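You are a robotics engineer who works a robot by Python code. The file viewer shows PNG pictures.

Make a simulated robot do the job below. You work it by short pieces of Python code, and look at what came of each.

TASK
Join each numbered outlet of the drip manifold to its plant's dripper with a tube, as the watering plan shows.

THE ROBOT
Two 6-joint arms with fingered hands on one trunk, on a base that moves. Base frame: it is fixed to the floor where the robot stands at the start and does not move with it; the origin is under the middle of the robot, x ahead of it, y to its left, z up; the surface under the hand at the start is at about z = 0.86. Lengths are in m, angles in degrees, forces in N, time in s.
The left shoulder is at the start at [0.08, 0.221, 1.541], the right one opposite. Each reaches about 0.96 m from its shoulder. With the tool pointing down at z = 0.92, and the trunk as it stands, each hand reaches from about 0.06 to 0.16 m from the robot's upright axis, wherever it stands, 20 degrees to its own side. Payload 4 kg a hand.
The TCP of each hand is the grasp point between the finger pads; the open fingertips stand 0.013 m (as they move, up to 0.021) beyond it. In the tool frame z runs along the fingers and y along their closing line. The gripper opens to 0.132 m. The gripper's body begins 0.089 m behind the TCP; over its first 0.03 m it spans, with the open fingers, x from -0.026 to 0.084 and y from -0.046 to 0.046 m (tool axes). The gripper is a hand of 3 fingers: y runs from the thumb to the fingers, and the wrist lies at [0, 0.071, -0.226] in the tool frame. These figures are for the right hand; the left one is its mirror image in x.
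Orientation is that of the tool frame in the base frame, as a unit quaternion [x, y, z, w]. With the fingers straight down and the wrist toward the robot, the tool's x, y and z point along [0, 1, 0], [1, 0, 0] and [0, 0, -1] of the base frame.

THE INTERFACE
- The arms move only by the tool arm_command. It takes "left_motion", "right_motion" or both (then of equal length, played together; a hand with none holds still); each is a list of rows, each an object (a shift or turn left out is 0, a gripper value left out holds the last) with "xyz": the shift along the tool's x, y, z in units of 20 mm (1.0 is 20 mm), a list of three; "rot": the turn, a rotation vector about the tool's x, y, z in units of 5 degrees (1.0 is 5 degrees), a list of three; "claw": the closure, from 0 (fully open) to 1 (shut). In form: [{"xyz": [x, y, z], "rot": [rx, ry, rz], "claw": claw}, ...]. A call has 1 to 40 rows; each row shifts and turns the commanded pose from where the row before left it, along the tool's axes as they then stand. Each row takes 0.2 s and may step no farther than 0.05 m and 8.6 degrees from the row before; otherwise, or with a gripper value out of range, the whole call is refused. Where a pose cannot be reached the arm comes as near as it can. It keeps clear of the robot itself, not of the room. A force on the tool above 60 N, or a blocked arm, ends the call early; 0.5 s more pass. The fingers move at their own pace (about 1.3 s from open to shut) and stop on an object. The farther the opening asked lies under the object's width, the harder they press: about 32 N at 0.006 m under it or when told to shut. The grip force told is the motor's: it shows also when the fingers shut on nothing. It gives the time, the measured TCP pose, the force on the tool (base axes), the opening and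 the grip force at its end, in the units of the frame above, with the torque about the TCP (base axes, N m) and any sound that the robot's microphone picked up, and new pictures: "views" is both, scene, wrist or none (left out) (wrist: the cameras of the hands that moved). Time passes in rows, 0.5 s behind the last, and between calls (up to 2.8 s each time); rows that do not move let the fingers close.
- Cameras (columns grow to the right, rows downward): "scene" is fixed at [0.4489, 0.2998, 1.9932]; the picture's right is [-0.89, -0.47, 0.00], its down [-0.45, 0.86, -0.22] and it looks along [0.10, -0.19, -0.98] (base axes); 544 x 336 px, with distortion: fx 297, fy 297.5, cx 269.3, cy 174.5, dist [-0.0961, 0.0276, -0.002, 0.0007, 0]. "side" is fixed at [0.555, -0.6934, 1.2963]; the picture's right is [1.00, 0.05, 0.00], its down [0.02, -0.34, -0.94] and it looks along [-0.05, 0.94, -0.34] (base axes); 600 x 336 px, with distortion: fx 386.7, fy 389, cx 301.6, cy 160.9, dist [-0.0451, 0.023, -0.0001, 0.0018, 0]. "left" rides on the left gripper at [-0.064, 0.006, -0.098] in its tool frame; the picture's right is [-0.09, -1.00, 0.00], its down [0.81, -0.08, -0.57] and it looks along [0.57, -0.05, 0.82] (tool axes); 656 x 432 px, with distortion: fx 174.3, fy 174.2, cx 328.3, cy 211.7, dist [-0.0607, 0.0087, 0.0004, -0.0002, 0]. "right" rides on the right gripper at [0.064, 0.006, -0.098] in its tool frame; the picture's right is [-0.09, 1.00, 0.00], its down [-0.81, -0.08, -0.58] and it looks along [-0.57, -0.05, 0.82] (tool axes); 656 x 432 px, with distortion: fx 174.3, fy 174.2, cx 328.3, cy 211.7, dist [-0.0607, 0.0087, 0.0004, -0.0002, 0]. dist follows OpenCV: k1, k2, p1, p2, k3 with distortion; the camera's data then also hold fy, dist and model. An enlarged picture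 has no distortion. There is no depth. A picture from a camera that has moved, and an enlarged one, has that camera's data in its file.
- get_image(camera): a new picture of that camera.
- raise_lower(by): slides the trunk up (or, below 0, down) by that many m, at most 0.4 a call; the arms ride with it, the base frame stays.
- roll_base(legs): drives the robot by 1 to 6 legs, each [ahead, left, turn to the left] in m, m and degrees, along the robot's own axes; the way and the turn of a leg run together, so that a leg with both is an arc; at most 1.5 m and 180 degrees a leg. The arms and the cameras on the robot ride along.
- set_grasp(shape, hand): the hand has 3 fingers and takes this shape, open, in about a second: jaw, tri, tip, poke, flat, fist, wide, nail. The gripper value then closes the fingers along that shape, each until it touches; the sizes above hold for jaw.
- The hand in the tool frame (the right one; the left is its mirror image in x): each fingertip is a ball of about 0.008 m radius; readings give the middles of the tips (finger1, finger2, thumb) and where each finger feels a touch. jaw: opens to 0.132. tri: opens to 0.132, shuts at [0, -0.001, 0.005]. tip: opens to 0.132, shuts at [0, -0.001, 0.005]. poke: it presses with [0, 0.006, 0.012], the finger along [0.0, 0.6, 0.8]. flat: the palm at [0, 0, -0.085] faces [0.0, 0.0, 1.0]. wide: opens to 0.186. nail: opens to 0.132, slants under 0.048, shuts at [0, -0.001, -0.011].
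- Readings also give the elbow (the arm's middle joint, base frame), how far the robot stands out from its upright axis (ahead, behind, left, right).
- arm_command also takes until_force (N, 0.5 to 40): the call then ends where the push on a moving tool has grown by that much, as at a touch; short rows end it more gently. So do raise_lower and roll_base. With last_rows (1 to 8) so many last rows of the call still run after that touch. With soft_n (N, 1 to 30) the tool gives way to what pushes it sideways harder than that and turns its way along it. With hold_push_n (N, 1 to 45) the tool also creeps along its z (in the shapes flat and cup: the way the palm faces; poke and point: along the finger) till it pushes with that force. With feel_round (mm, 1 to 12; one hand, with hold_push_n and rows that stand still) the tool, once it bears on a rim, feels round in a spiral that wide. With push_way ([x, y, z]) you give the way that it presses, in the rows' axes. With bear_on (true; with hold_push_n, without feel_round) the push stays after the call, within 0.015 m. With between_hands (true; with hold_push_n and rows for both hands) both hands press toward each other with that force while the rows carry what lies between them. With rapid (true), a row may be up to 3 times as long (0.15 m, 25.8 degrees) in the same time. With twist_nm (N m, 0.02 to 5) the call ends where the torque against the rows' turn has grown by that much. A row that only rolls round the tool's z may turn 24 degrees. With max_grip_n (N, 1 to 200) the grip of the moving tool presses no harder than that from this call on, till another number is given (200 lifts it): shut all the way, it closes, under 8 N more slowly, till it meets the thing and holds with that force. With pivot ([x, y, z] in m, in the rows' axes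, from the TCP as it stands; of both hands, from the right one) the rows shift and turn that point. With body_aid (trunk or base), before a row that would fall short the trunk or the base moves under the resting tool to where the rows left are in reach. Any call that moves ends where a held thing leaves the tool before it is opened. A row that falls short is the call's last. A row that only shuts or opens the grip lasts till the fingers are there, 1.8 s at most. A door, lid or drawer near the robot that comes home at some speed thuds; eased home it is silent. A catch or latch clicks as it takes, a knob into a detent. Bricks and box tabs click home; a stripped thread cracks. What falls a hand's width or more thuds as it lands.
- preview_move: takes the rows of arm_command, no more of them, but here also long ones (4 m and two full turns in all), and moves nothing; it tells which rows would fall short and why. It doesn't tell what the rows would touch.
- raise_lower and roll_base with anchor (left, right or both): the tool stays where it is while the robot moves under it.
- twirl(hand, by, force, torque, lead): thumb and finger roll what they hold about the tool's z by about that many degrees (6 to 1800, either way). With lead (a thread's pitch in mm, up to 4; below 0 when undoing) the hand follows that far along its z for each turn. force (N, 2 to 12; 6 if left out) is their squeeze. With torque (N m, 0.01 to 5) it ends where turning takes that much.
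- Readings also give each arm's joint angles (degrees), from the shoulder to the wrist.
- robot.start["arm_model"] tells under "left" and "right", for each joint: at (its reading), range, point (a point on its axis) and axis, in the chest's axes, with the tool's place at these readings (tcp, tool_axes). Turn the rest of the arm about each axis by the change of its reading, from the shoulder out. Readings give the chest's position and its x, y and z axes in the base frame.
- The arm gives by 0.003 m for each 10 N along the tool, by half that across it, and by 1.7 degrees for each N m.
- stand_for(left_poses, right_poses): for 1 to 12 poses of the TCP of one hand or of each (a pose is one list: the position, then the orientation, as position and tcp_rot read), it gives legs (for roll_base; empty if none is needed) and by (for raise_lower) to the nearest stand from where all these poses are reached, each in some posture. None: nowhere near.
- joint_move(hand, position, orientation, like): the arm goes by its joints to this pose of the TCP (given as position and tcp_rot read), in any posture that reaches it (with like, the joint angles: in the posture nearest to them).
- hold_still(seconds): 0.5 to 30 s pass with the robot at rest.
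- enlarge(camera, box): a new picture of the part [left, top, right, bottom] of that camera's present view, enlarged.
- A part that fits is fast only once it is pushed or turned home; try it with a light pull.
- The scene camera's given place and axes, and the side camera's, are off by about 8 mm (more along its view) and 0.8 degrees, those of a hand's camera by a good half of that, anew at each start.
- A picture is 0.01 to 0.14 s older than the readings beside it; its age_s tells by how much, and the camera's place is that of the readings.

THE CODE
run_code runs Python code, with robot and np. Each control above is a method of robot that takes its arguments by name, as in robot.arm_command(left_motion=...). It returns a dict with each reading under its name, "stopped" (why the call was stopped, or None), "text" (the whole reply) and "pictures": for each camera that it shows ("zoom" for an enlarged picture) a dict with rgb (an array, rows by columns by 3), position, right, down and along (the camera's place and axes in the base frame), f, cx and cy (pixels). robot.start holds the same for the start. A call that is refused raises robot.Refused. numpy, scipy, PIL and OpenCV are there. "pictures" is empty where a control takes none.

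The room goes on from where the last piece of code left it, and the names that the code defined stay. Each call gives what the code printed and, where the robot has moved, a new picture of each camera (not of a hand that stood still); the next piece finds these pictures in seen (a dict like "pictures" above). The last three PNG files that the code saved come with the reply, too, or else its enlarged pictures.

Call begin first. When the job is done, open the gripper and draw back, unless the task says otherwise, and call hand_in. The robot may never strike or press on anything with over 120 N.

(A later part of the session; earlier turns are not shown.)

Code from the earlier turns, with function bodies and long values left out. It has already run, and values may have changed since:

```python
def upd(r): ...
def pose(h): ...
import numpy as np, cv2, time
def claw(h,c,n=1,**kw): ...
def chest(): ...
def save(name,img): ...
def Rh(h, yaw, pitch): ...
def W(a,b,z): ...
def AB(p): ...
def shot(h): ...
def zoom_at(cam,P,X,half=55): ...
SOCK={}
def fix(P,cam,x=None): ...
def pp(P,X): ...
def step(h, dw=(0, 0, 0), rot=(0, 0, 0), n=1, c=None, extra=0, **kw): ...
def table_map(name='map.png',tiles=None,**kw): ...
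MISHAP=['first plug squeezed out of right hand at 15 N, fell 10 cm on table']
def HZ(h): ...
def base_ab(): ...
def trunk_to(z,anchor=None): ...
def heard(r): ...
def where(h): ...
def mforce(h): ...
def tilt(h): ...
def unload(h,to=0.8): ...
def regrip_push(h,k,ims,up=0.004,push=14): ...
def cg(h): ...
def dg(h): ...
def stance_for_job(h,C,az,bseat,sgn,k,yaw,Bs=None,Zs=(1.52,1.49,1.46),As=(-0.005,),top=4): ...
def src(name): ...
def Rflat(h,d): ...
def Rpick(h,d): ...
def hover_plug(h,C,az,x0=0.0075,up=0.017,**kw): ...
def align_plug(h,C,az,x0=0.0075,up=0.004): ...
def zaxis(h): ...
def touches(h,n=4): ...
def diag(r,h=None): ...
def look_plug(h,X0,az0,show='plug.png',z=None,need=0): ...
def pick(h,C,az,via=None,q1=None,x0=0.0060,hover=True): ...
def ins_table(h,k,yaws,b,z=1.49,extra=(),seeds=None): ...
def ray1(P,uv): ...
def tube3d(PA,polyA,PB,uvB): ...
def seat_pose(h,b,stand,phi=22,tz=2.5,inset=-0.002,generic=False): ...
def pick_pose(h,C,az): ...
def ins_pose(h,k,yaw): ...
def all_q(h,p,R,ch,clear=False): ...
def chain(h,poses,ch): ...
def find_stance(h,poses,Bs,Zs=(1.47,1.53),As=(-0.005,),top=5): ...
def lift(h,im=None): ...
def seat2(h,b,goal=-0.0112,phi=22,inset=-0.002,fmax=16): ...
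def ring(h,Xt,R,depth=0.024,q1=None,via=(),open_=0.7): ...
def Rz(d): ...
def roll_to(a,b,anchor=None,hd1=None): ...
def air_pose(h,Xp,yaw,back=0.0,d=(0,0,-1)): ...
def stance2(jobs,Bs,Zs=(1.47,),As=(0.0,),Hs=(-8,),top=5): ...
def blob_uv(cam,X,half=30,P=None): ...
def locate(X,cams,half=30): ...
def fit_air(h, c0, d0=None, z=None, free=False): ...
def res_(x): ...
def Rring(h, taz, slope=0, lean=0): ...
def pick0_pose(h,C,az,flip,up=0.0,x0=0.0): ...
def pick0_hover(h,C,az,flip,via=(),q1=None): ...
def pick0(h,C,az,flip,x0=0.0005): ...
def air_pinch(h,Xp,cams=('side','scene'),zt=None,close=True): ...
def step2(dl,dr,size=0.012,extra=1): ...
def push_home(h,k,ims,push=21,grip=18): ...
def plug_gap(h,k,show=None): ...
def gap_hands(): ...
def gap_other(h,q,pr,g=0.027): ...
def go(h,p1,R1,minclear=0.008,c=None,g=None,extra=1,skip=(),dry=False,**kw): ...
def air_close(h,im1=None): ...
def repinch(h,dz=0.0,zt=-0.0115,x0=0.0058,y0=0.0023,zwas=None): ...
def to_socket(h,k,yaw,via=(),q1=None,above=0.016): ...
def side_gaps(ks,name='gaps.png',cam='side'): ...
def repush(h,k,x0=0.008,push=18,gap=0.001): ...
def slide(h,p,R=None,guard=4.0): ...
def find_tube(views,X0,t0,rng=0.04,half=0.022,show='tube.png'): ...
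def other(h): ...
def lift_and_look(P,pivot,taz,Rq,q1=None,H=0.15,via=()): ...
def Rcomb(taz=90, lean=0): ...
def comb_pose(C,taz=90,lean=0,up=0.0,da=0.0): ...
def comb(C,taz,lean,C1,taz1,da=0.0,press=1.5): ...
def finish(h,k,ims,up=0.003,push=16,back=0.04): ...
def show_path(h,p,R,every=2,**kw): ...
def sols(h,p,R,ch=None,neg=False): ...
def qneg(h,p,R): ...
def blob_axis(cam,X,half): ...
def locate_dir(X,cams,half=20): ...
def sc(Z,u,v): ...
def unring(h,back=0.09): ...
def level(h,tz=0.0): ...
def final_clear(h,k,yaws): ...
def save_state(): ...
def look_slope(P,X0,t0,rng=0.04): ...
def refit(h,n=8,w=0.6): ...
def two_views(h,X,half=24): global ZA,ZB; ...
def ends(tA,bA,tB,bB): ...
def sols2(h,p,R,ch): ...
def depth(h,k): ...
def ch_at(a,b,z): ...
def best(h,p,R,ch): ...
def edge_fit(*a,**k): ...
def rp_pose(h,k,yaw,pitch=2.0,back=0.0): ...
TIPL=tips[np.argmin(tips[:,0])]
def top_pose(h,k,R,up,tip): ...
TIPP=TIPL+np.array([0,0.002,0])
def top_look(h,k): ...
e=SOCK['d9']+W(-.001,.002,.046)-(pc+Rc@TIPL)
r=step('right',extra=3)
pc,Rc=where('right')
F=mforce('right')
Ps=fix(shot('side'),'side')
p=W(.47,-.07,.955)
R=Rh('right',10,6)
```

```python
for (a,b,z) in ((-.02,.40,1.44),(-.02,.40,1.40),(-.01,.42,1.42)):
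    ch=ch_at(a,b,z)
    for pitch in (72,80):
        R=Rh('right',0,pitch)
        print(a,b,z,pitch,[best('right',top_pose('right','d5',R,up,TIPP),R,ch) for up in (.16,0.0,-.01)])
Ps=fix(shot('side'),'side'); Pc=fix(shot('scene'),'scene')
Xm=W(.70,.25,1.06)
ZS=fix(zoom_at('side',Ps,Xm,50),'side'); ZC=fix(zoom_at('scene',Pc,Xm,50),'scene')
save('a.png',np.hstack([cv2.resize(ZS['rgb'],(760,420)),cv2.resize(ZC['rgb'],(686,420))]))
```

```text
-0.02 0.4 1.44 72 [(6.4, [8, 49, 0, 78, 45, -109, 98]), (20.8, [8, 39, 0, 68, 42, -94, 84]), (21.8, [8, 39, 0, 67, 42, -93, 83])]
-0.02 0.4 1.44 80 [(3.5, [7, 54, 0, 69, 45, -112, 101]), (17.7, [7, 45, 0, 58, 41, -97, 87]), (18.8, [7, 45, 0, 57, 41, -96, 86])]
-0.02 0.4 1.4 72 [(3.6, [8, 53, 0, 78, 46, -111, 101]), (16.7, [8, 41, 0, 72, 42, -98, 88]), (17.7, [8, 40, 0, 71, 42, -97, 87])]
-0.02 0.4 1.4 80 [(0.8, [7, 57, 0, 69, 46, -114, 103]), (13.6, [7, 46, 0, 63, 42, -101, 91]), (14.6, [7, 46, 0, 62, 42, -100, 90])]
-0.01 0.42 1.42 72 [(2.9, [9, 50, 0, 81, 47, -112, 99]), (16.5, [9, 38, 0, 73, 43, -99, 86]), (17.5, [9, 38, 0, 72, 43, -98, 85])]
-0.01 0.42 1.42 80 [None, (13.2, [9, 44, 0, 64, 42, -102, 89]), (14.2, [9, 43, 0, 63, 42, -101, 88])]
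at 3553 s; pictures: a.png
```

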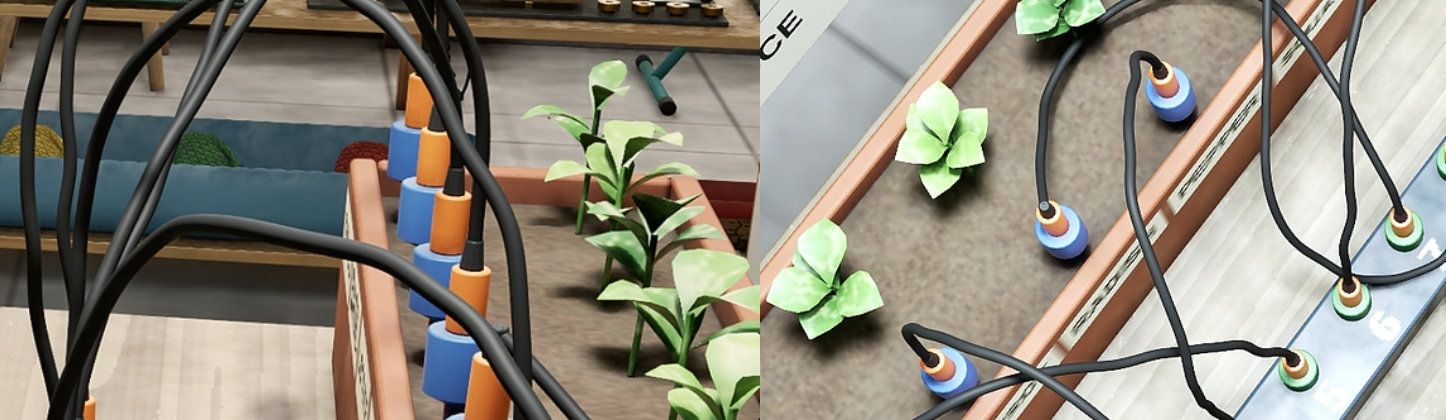

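```python
go('right',W(.53,-.12,1.20),Rh('right',0,50),via=[W(.45,-.09,1.10)],step=.015)
trunk_to(1.46)
roll_to(-.02,.40,hd1=0)
print(AB(pose('right')[0]),AB(pose('left')[0]))
R=Rh('right',0,77); p=top_pose('right','d5',R,.012,TIPP)
go('right',p,R,via=[W(.68,.26,1.20),p+[0,0,.13]],step=.03,astep=8,dry=True);
```

```text
rows 20 start (0.0518, 'table', 'wrist') min (0.0675, 'table', 'wrist') at 1 end (0.164, 'table', 'elbow') margin 3 q [  15   17  135   54 -112   99]
base [-0.016  0.403] 0.2 None
[0.5669 0.2393 1.2207] [0.4568 0.6579 1.1213]
[0.567 0.239 1.221] z [ 0.64  0.   -0.76] [  15   17  135   54 -112   99] (0.1747, 'table', 'elbow')
[0.593 0.244 1.216] z [ 0.62  0.01 -0.79] [  14   20  129   53 -111   99] (0.18, 'table', 'elbow')
[0.62  0.249 1.211] z [ 0.59  0.02 -0.81] [  13   23  123   52 -110   99] (0.1882, 'table', 'elbow')
[0.646 0.254 1.206] z [ 0.56  0.02 -0.83] [  12   27  116   51 -109   98] (0.198, 'pd5', 'tip')
[0.673 0.259 1.201] z [ 0.53  0.02 -0.85] [  11   30  110   50 -108   98] (0.1783, 'plants', 'dj')
[0.698 0.263 1.192] z [ 0.5   0.03 -0.87] [  10   33  103   49 -106   97] (0.1567, 'plants', 'dj')
[0.723 0.267 1.18 ] z [ 0.46  0.02 -0.89] [  10   36   95   47 -104   95] (0.1351, 'plants', 'dj')
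[0.747 0.271 1.169] z [ 0.43  0.02 -0.9 ] [   9   40   87   46 -102   93] (0.1143, 'plants', 'dj')
[0.754 0.272 1.14 ] z [ 0.38  0.02 -0.92] [   9   40   82   45 -101   92] (0.0862, 'plants', 'dj')
[0.754 0.272 1.113] z [ 0.34  0.02 -0.94] [   9   40   77   44 -100   90] (0.0608, 'plants', 'dj')
[0.754 0.272 1.085] z [ 0.3   0.01 -0.95] [  8  40  73  44 -99  89] (0.0347, 'plants', 'dj')
[0.754 0.272 1.058] z [ 0.26  0.01 -0.97] [  8  41  68  43 -98  87] (0.0123, 'plants', 'dj')
[0.754 0.272 1.036] z [ 0.22  0.   -0.97] [  8  42  63  42 -96  85] (0.0045, 'pd5', 'tip')
rows 12 start (0.1747, 'table', 'elbow') min (0.0045, 'pd5', 'tip') at 12 end (0.0045, 'pd5', 'tip') margin 4 q [  8  42  63  42 -96  85]
every row is in reach
right fingertips at the last pose, as now bent (base frame): [[0.793, 0.162, 1.05], [0.769, 0.162, 1.044], [0.78, 0.168, 1.049]]
at 3565 s; pictures: scene, right, left, side
```

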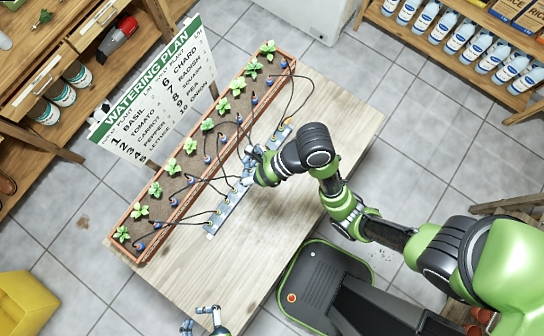

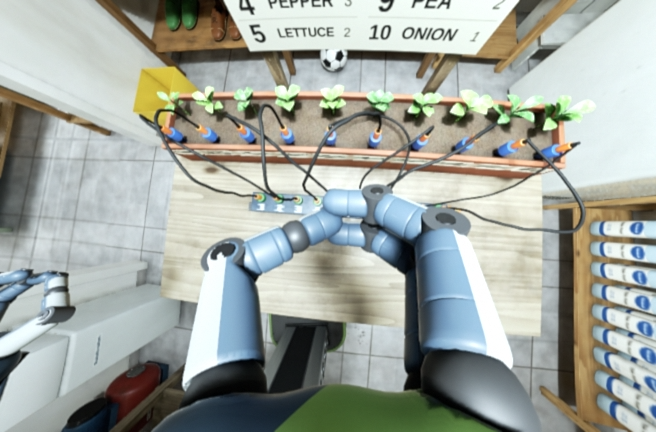

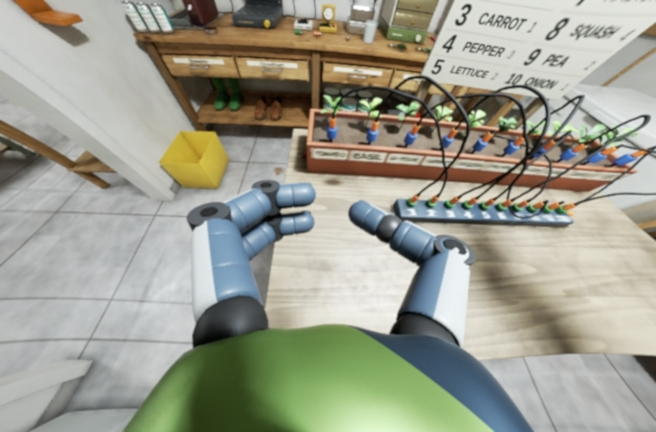

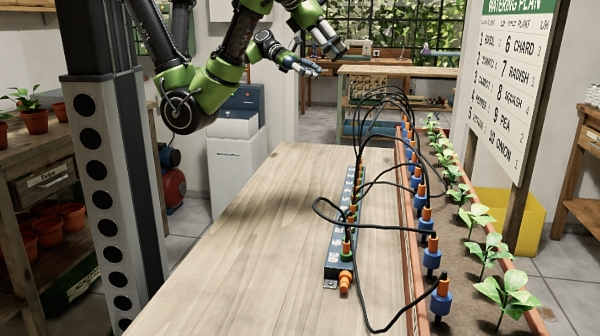

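```python
go('right',p+[0,0,.06],R,via=[W(.68,.26,1.20),p+[0,0,.13]],step=.015,extra=3)
Ph=fix(shot('right'),'right'); X=SOCK['d5']+[0,0,.033]; Z=fix(zoom_at('right',Ph,X,45),'right'); im=Z['rgb'].copy()
for dz in (0,.0225,.033):
    u=pp(Z,SOCK['d5']+[0,0,dz])[0]; cv2.circle(im,(int(u[0]),int(u[1])),4,(0,255,0),-1)
save('a.png',im)
```

```text
rows 20 start (0.1747, 'table', 'elbow') min (0.044, 'plants', 'dj') at 20 end (0.044, 'plants', 'dj') margin 4 q [   8   44   69   43 -102   91]
at 3572 s; pictures: scene, right, side, a.png
```

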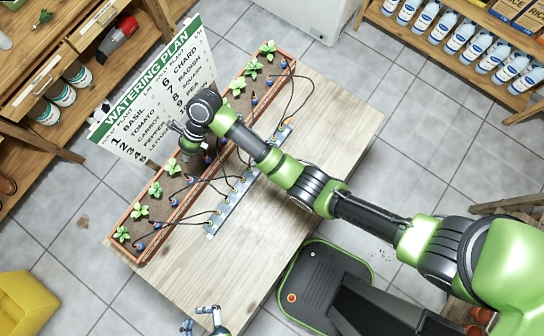

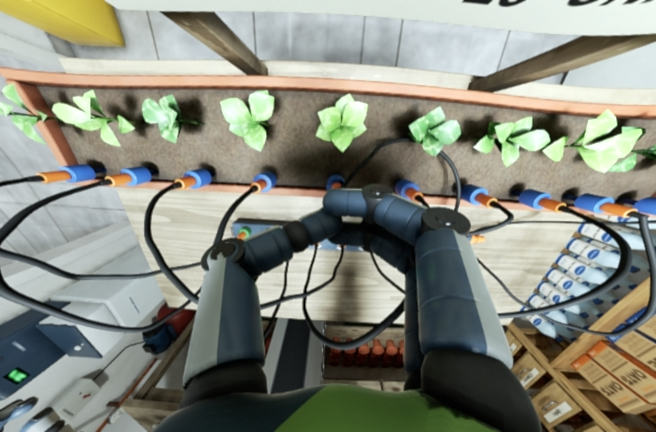

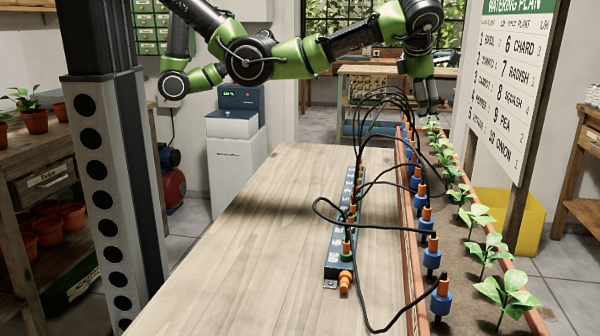

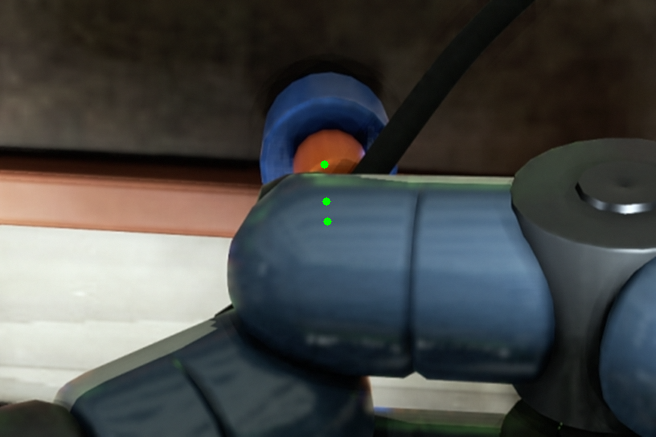

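```python
pc,Rc=where('right'); e=SOCK['d5']+W(0,.001,.047)-(pc+Rc@TIPL); print(AB(e))
step('right',np.r_[e[:2],0],extra=1)
r=step('right',[0,0,e[2]],n=14,until_force=2.5); print(r['stopped'])
if not r['stopped']:
    r=step('right',extra=2); pc,Rc=where('right'); e=SOCK['d5']+W(0,.001,.047)-(pc+Rc@TIPL); print(AB(e)); step('right',np.r_[e[:2],0],extra=1)
    r=step('right',[0,0,-.012],n=12,until_force=3.5); print(r['stopped'])
r=step('right',extra=3); pc,Rc=where('right')
print(AB(mforce('right')),'tip-socket',np.round(AB(pc+Rc@TIPL-SOCK['d5'])*1000,1))
top_look('right','d5')
```

```text
[-0.      0.0007 -0.0685]
None
[-0.0005 -0.0003  0.0015]
stopped in row 10 (right hand): the force on the tool changed by as much as was asked; the commanded pose now lies on the row's line, as far along as the tool got
[-0.5507  0.2563  1.09  ] tip-socket [-1.6  1.2 40.9]
at 3584 s; pictures: scene, right, side, a.png
```

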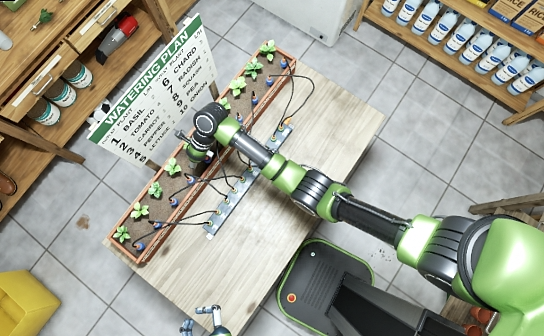

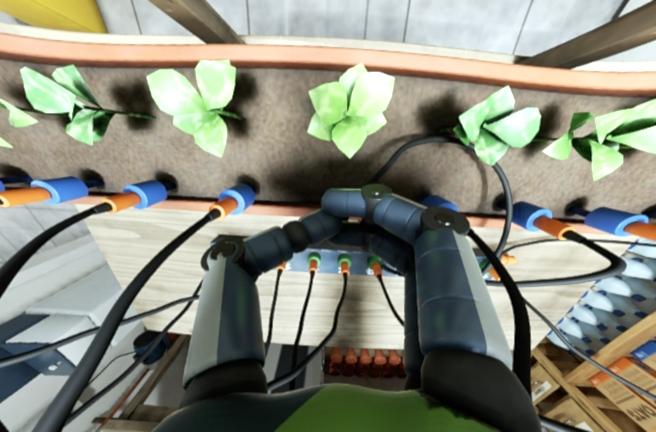

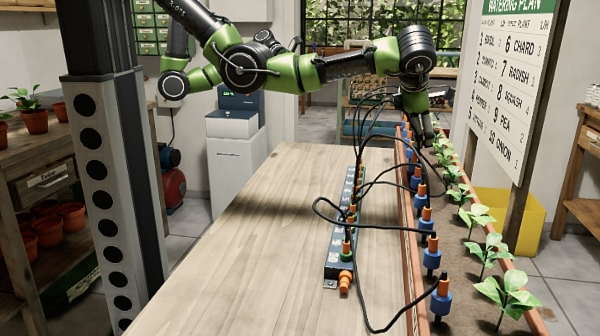

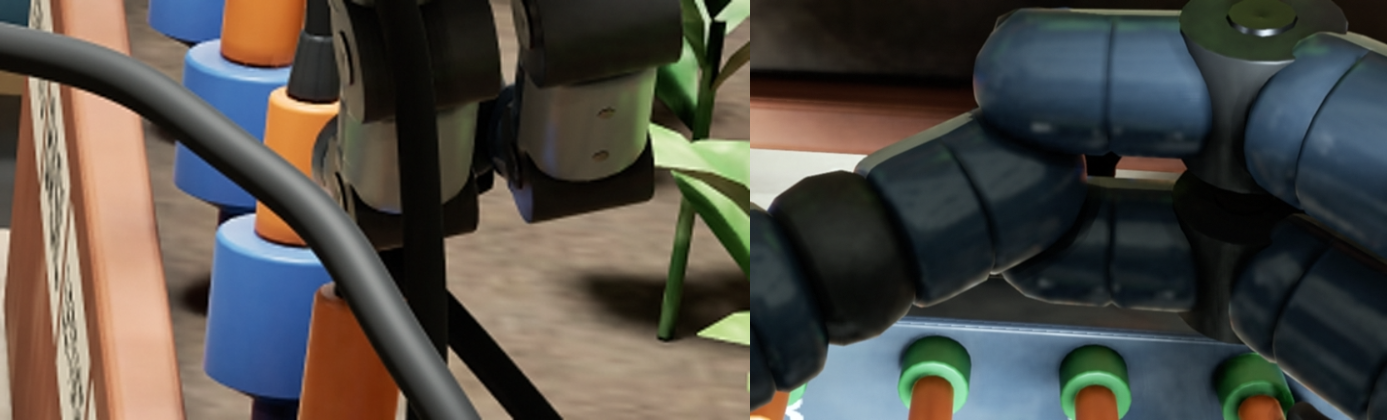

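```python
step('right',W(.0015,0,.003),n=2,extra=2)
r=step('right',[0,0,-.018],n=18,until_force=17); print(r['stopped'],r['right_force'],heard(r)); r=step('right',extra=3); pc,Rc=where('right'); F=mforce('right')
print(AB(F),'tip-socket',np.round(AB(pc+Rc@TIPL-SOCK['d5'])*1000,1),heard(r))
step('right',[0,0,.02],n=6)
r=step('right',[0,0,.11],n=22,until_force=3); print(r['stopped'])
```

```text
stopped in row 17 (right hand): the force on the tool changed by as much as was asked; the commanded pose now lies on the row's line, as far along as the tool got [-0.2, -0.6, 5.9] []
[ 0.103  -0.5208  5.99  ] tip-socket [ 1.3  2.5 38.8] []
None
at 3600 s; pictures: scene, right, side
```

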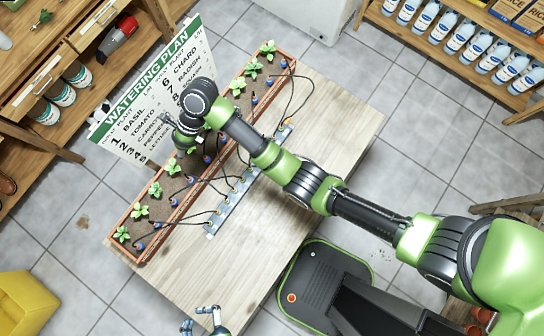

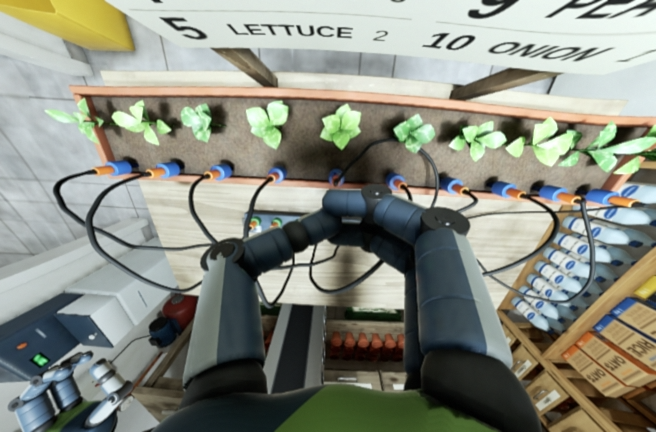

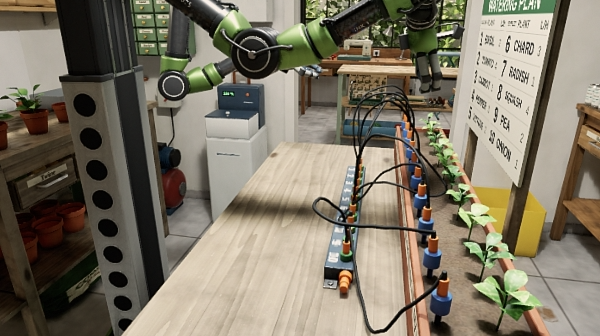

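```python
p=W(.47,.25,.955); R=Rh('right',10,6)
go('right',p,R,via=[W(.68,.26,1.205),W(.55,.24,1.20),W(.47,.24,1.09)],step=.015,extra=3)
side_gaps(['d3','d4','d5','d6','d7','o3','o4','o5','o6','o7'],cam='right')
```

```text
rows 60 start (0.0866, 'sign', 'cam') min (0.051, 'table', 'wrist') at 60 end (0.051, 'table', 'wrist') margin 3 q [ 32 -25 100  88 -81 -10]
Traceback (most recent call last):
  File "code450", line 2, in <module>
    go('right',p,R,via=[W(.68,.26,1.205),W(.55,.24,1.20),W(.47,.24,1.09)],step=.015,extra=3)
    ~~^^^^^^^^^^^^^^^^^^^^^^^^^^^^^^^^^^^^^^^^^^^^^^^^^^^^^^^^^^^^^^^^^^^^^^^^^^^^^^^^^^^^^^
Short: ["right hand out of reach, approached as far as the arm can: row 15 (row 15: the arm would meet the robot's body; short by 0.008 m and 1.0 degrees)"]
at 3614 s; pictures: scene, right, side
```

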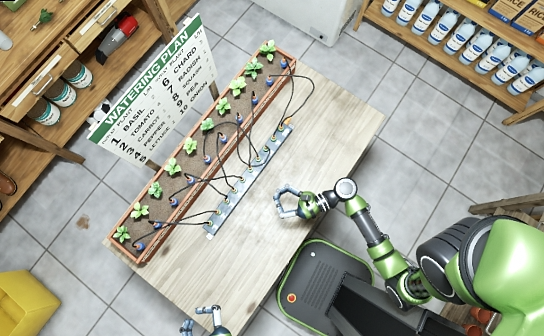

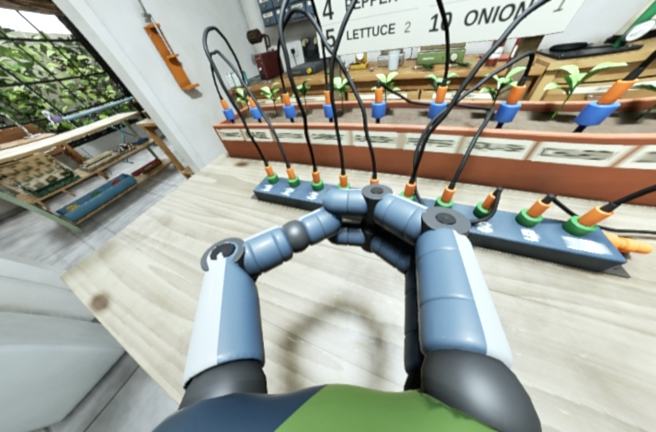

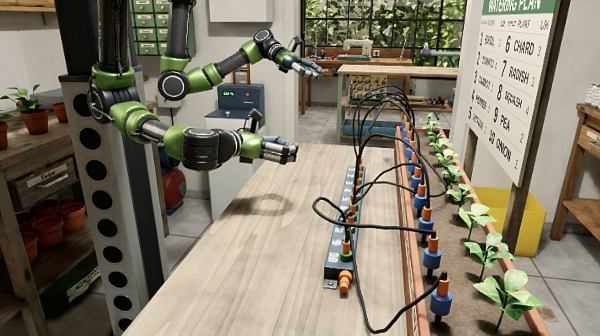

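```python
r=upd(robot.hold_still(seconds=1)); print(AB(pose('right')[0]),r['right_force'])
side_gaps(['d3','d4','d5','d6','d7','d8','o6','o7','o8','o9'],cam='right')
```

```text
[0.4689 0.2466 1.0064] [-0.7, 0.6, 0.6]
at 3618 s; pictures: scene, side, gaps.png
```

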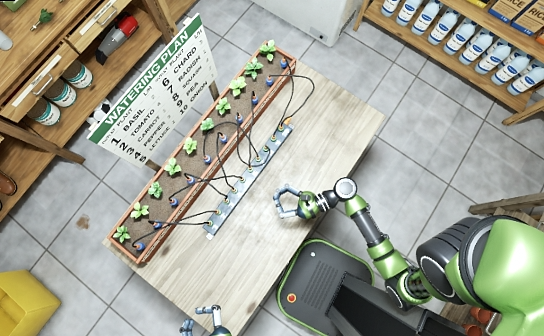

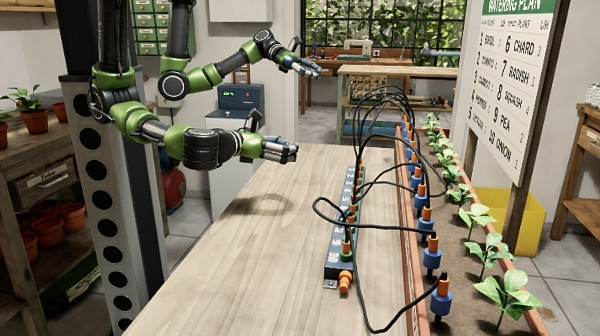

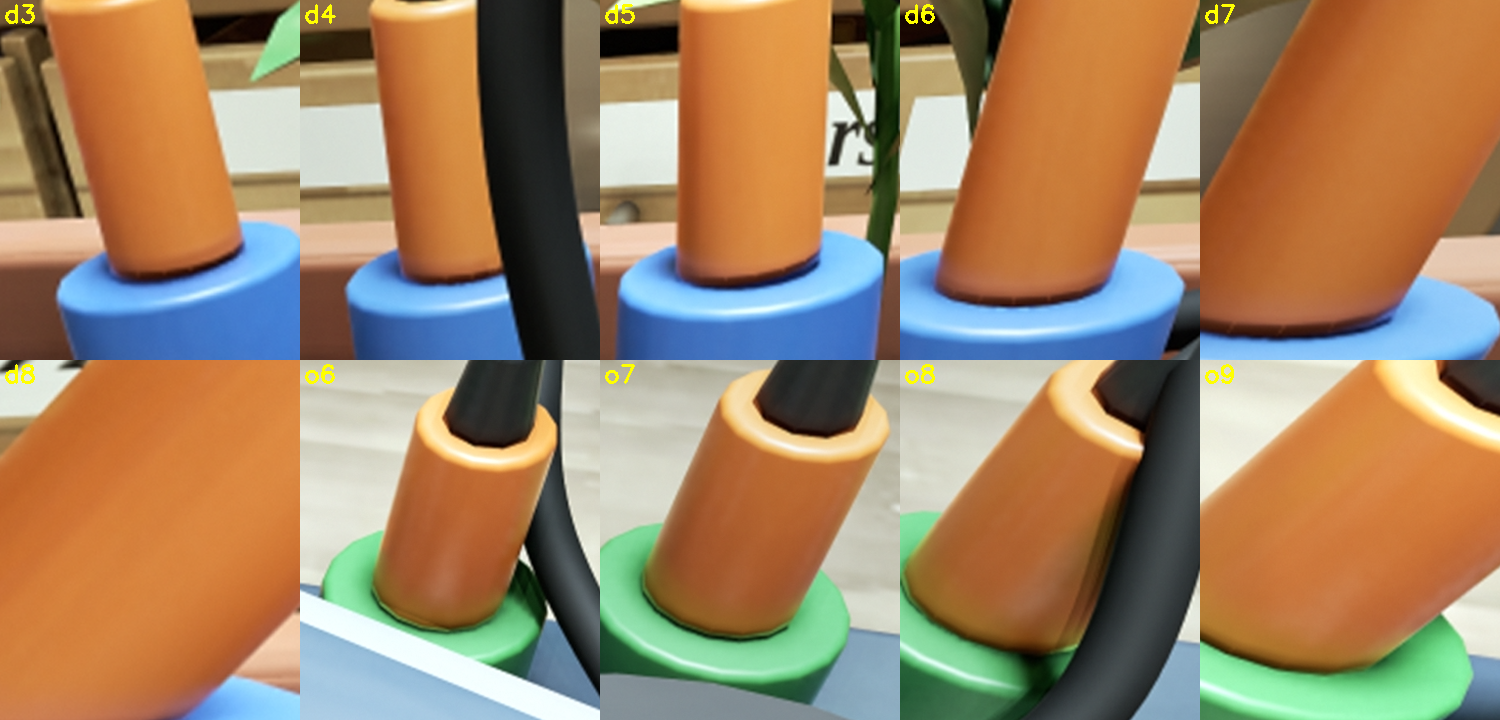

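```python
go('right',W(.49,.17,1.10),Rh('right',5,20),step=.012)
(a0,b0),hd=base_ab()
roll_to(a0-.22,b0-.08,hd1=0)
claw('left',0.0,n=7,max_grip_n=200); claw('right',0.0,n=7,max_grip_n=200)
r=upd(robot.hold_still(seconds=3))
print(AB(pose('left')[0]),AB(pose('right')[0]),r['left_finger_gap'],r['right_finger_gap'],r['left_force'],r['right_force'],heard(r))
img,g,Zs=table_map()
Pl=fix(shot('left'),'left'); save('plan.png',fix(zoom_at('left',Pl,W(.93,.22,1.27),75),'left')['rgb'])
side_gaps(['o10','o9','d10','d9','d8'],name='gaps.png')
print(MISHAP)
```

```text
rows 12 start (0.1173, 'table', 'wrist') min (0.128, 'table', 'wrist') at 1 end (0.1832, 'po7', 'dj') margin 18 q [ 42 -19 129  75 -94  33]
base [-0.233  0.322] -0.5 None
[0.2393 0.5775 1.1212] [0.2712 0.0903 1.1005] 0.1319 0.1308 [-0.2, -0.2, -0.7] [-0.1, -0.2, 0.7] []
['first plug squeezed out of right hand at 15 N, fell 10 cm on table', 'second plug slipped out of right hand at pepper dripper, fell ~7 cm into planter soil', 'third: jaw pinch lost plug ~2 cm over table', 'nail pinch lost T5 plug ~2-3 cm over table', 'test: T5 plug fell ~2.5 cm again', 'T5 free plug popped through the pinch while seating (1 N grip), fell ~3 cm on table', 'T7 free plug slipped during carry to seat, fell ~5 cm on table', 'o9 plug was pulled out again after first insertion (likely tube stayed on left fingers as the hand lifted); it swung/fell to the table, height unknown (<=30 cm)', "o3's plug did not snap at the first push (tipped in the fingers); regripped in the hole and pushed home"]
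at 3633 s; pictures: scene, right, left, side, map.png, plan.png, gaps.png
```

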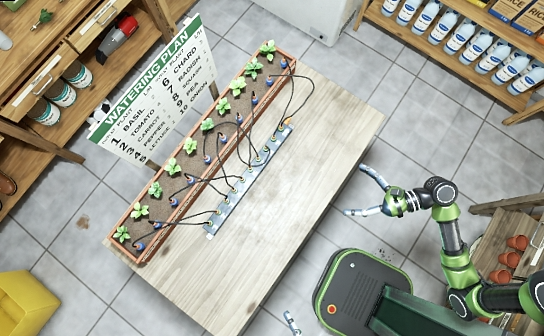

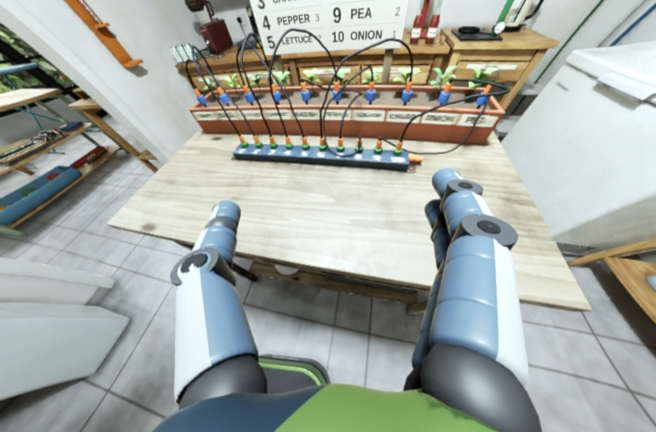

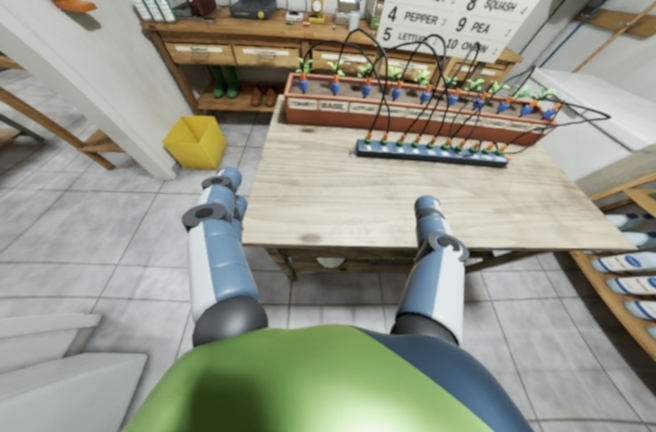

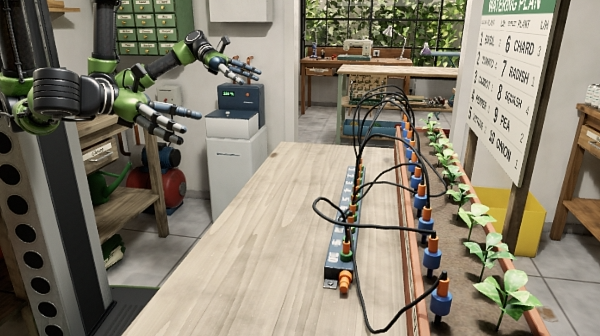

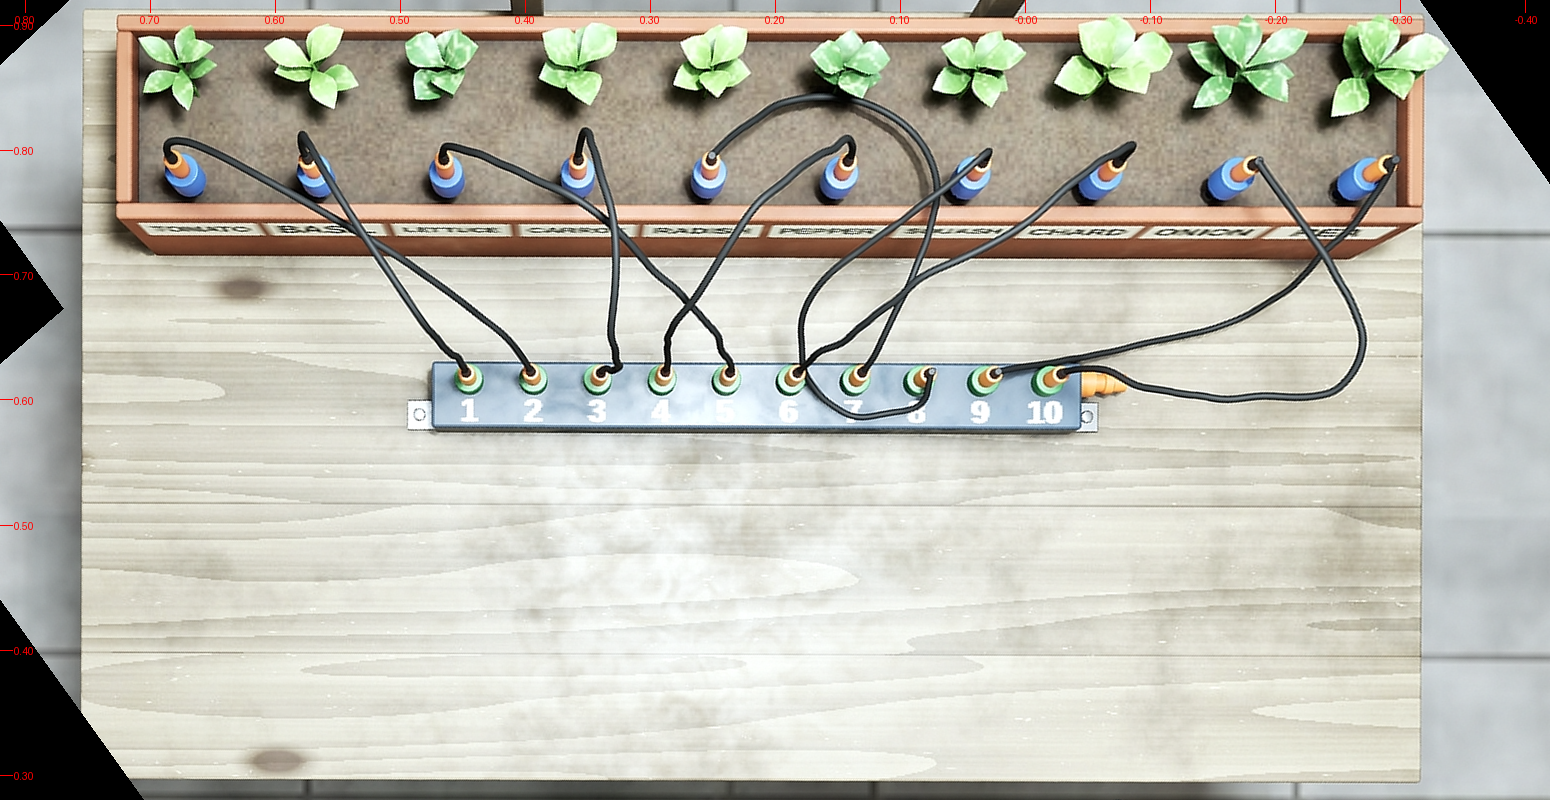

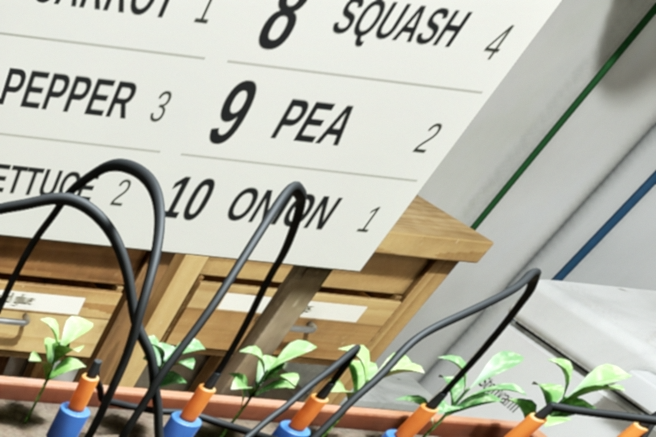

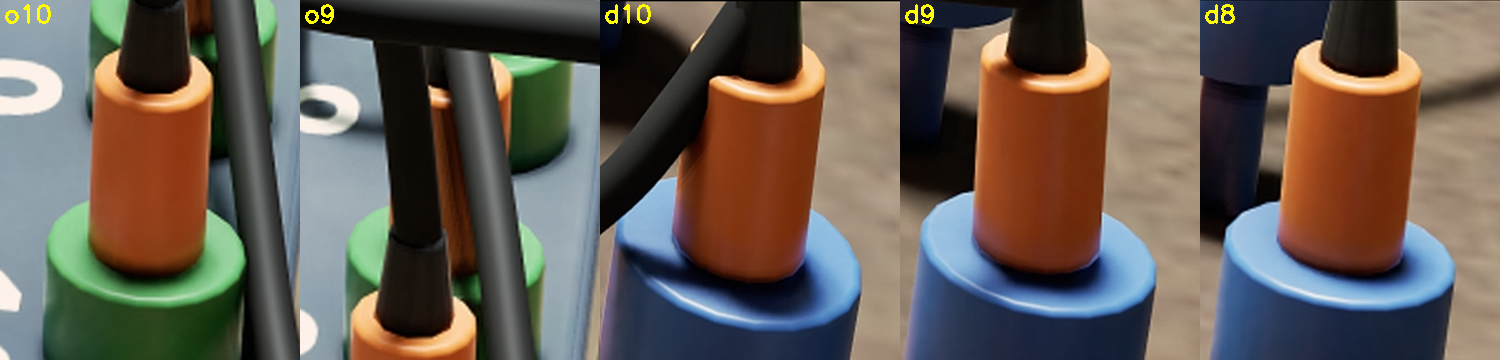

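Request:
hand_in()

```text
Handed in.
```

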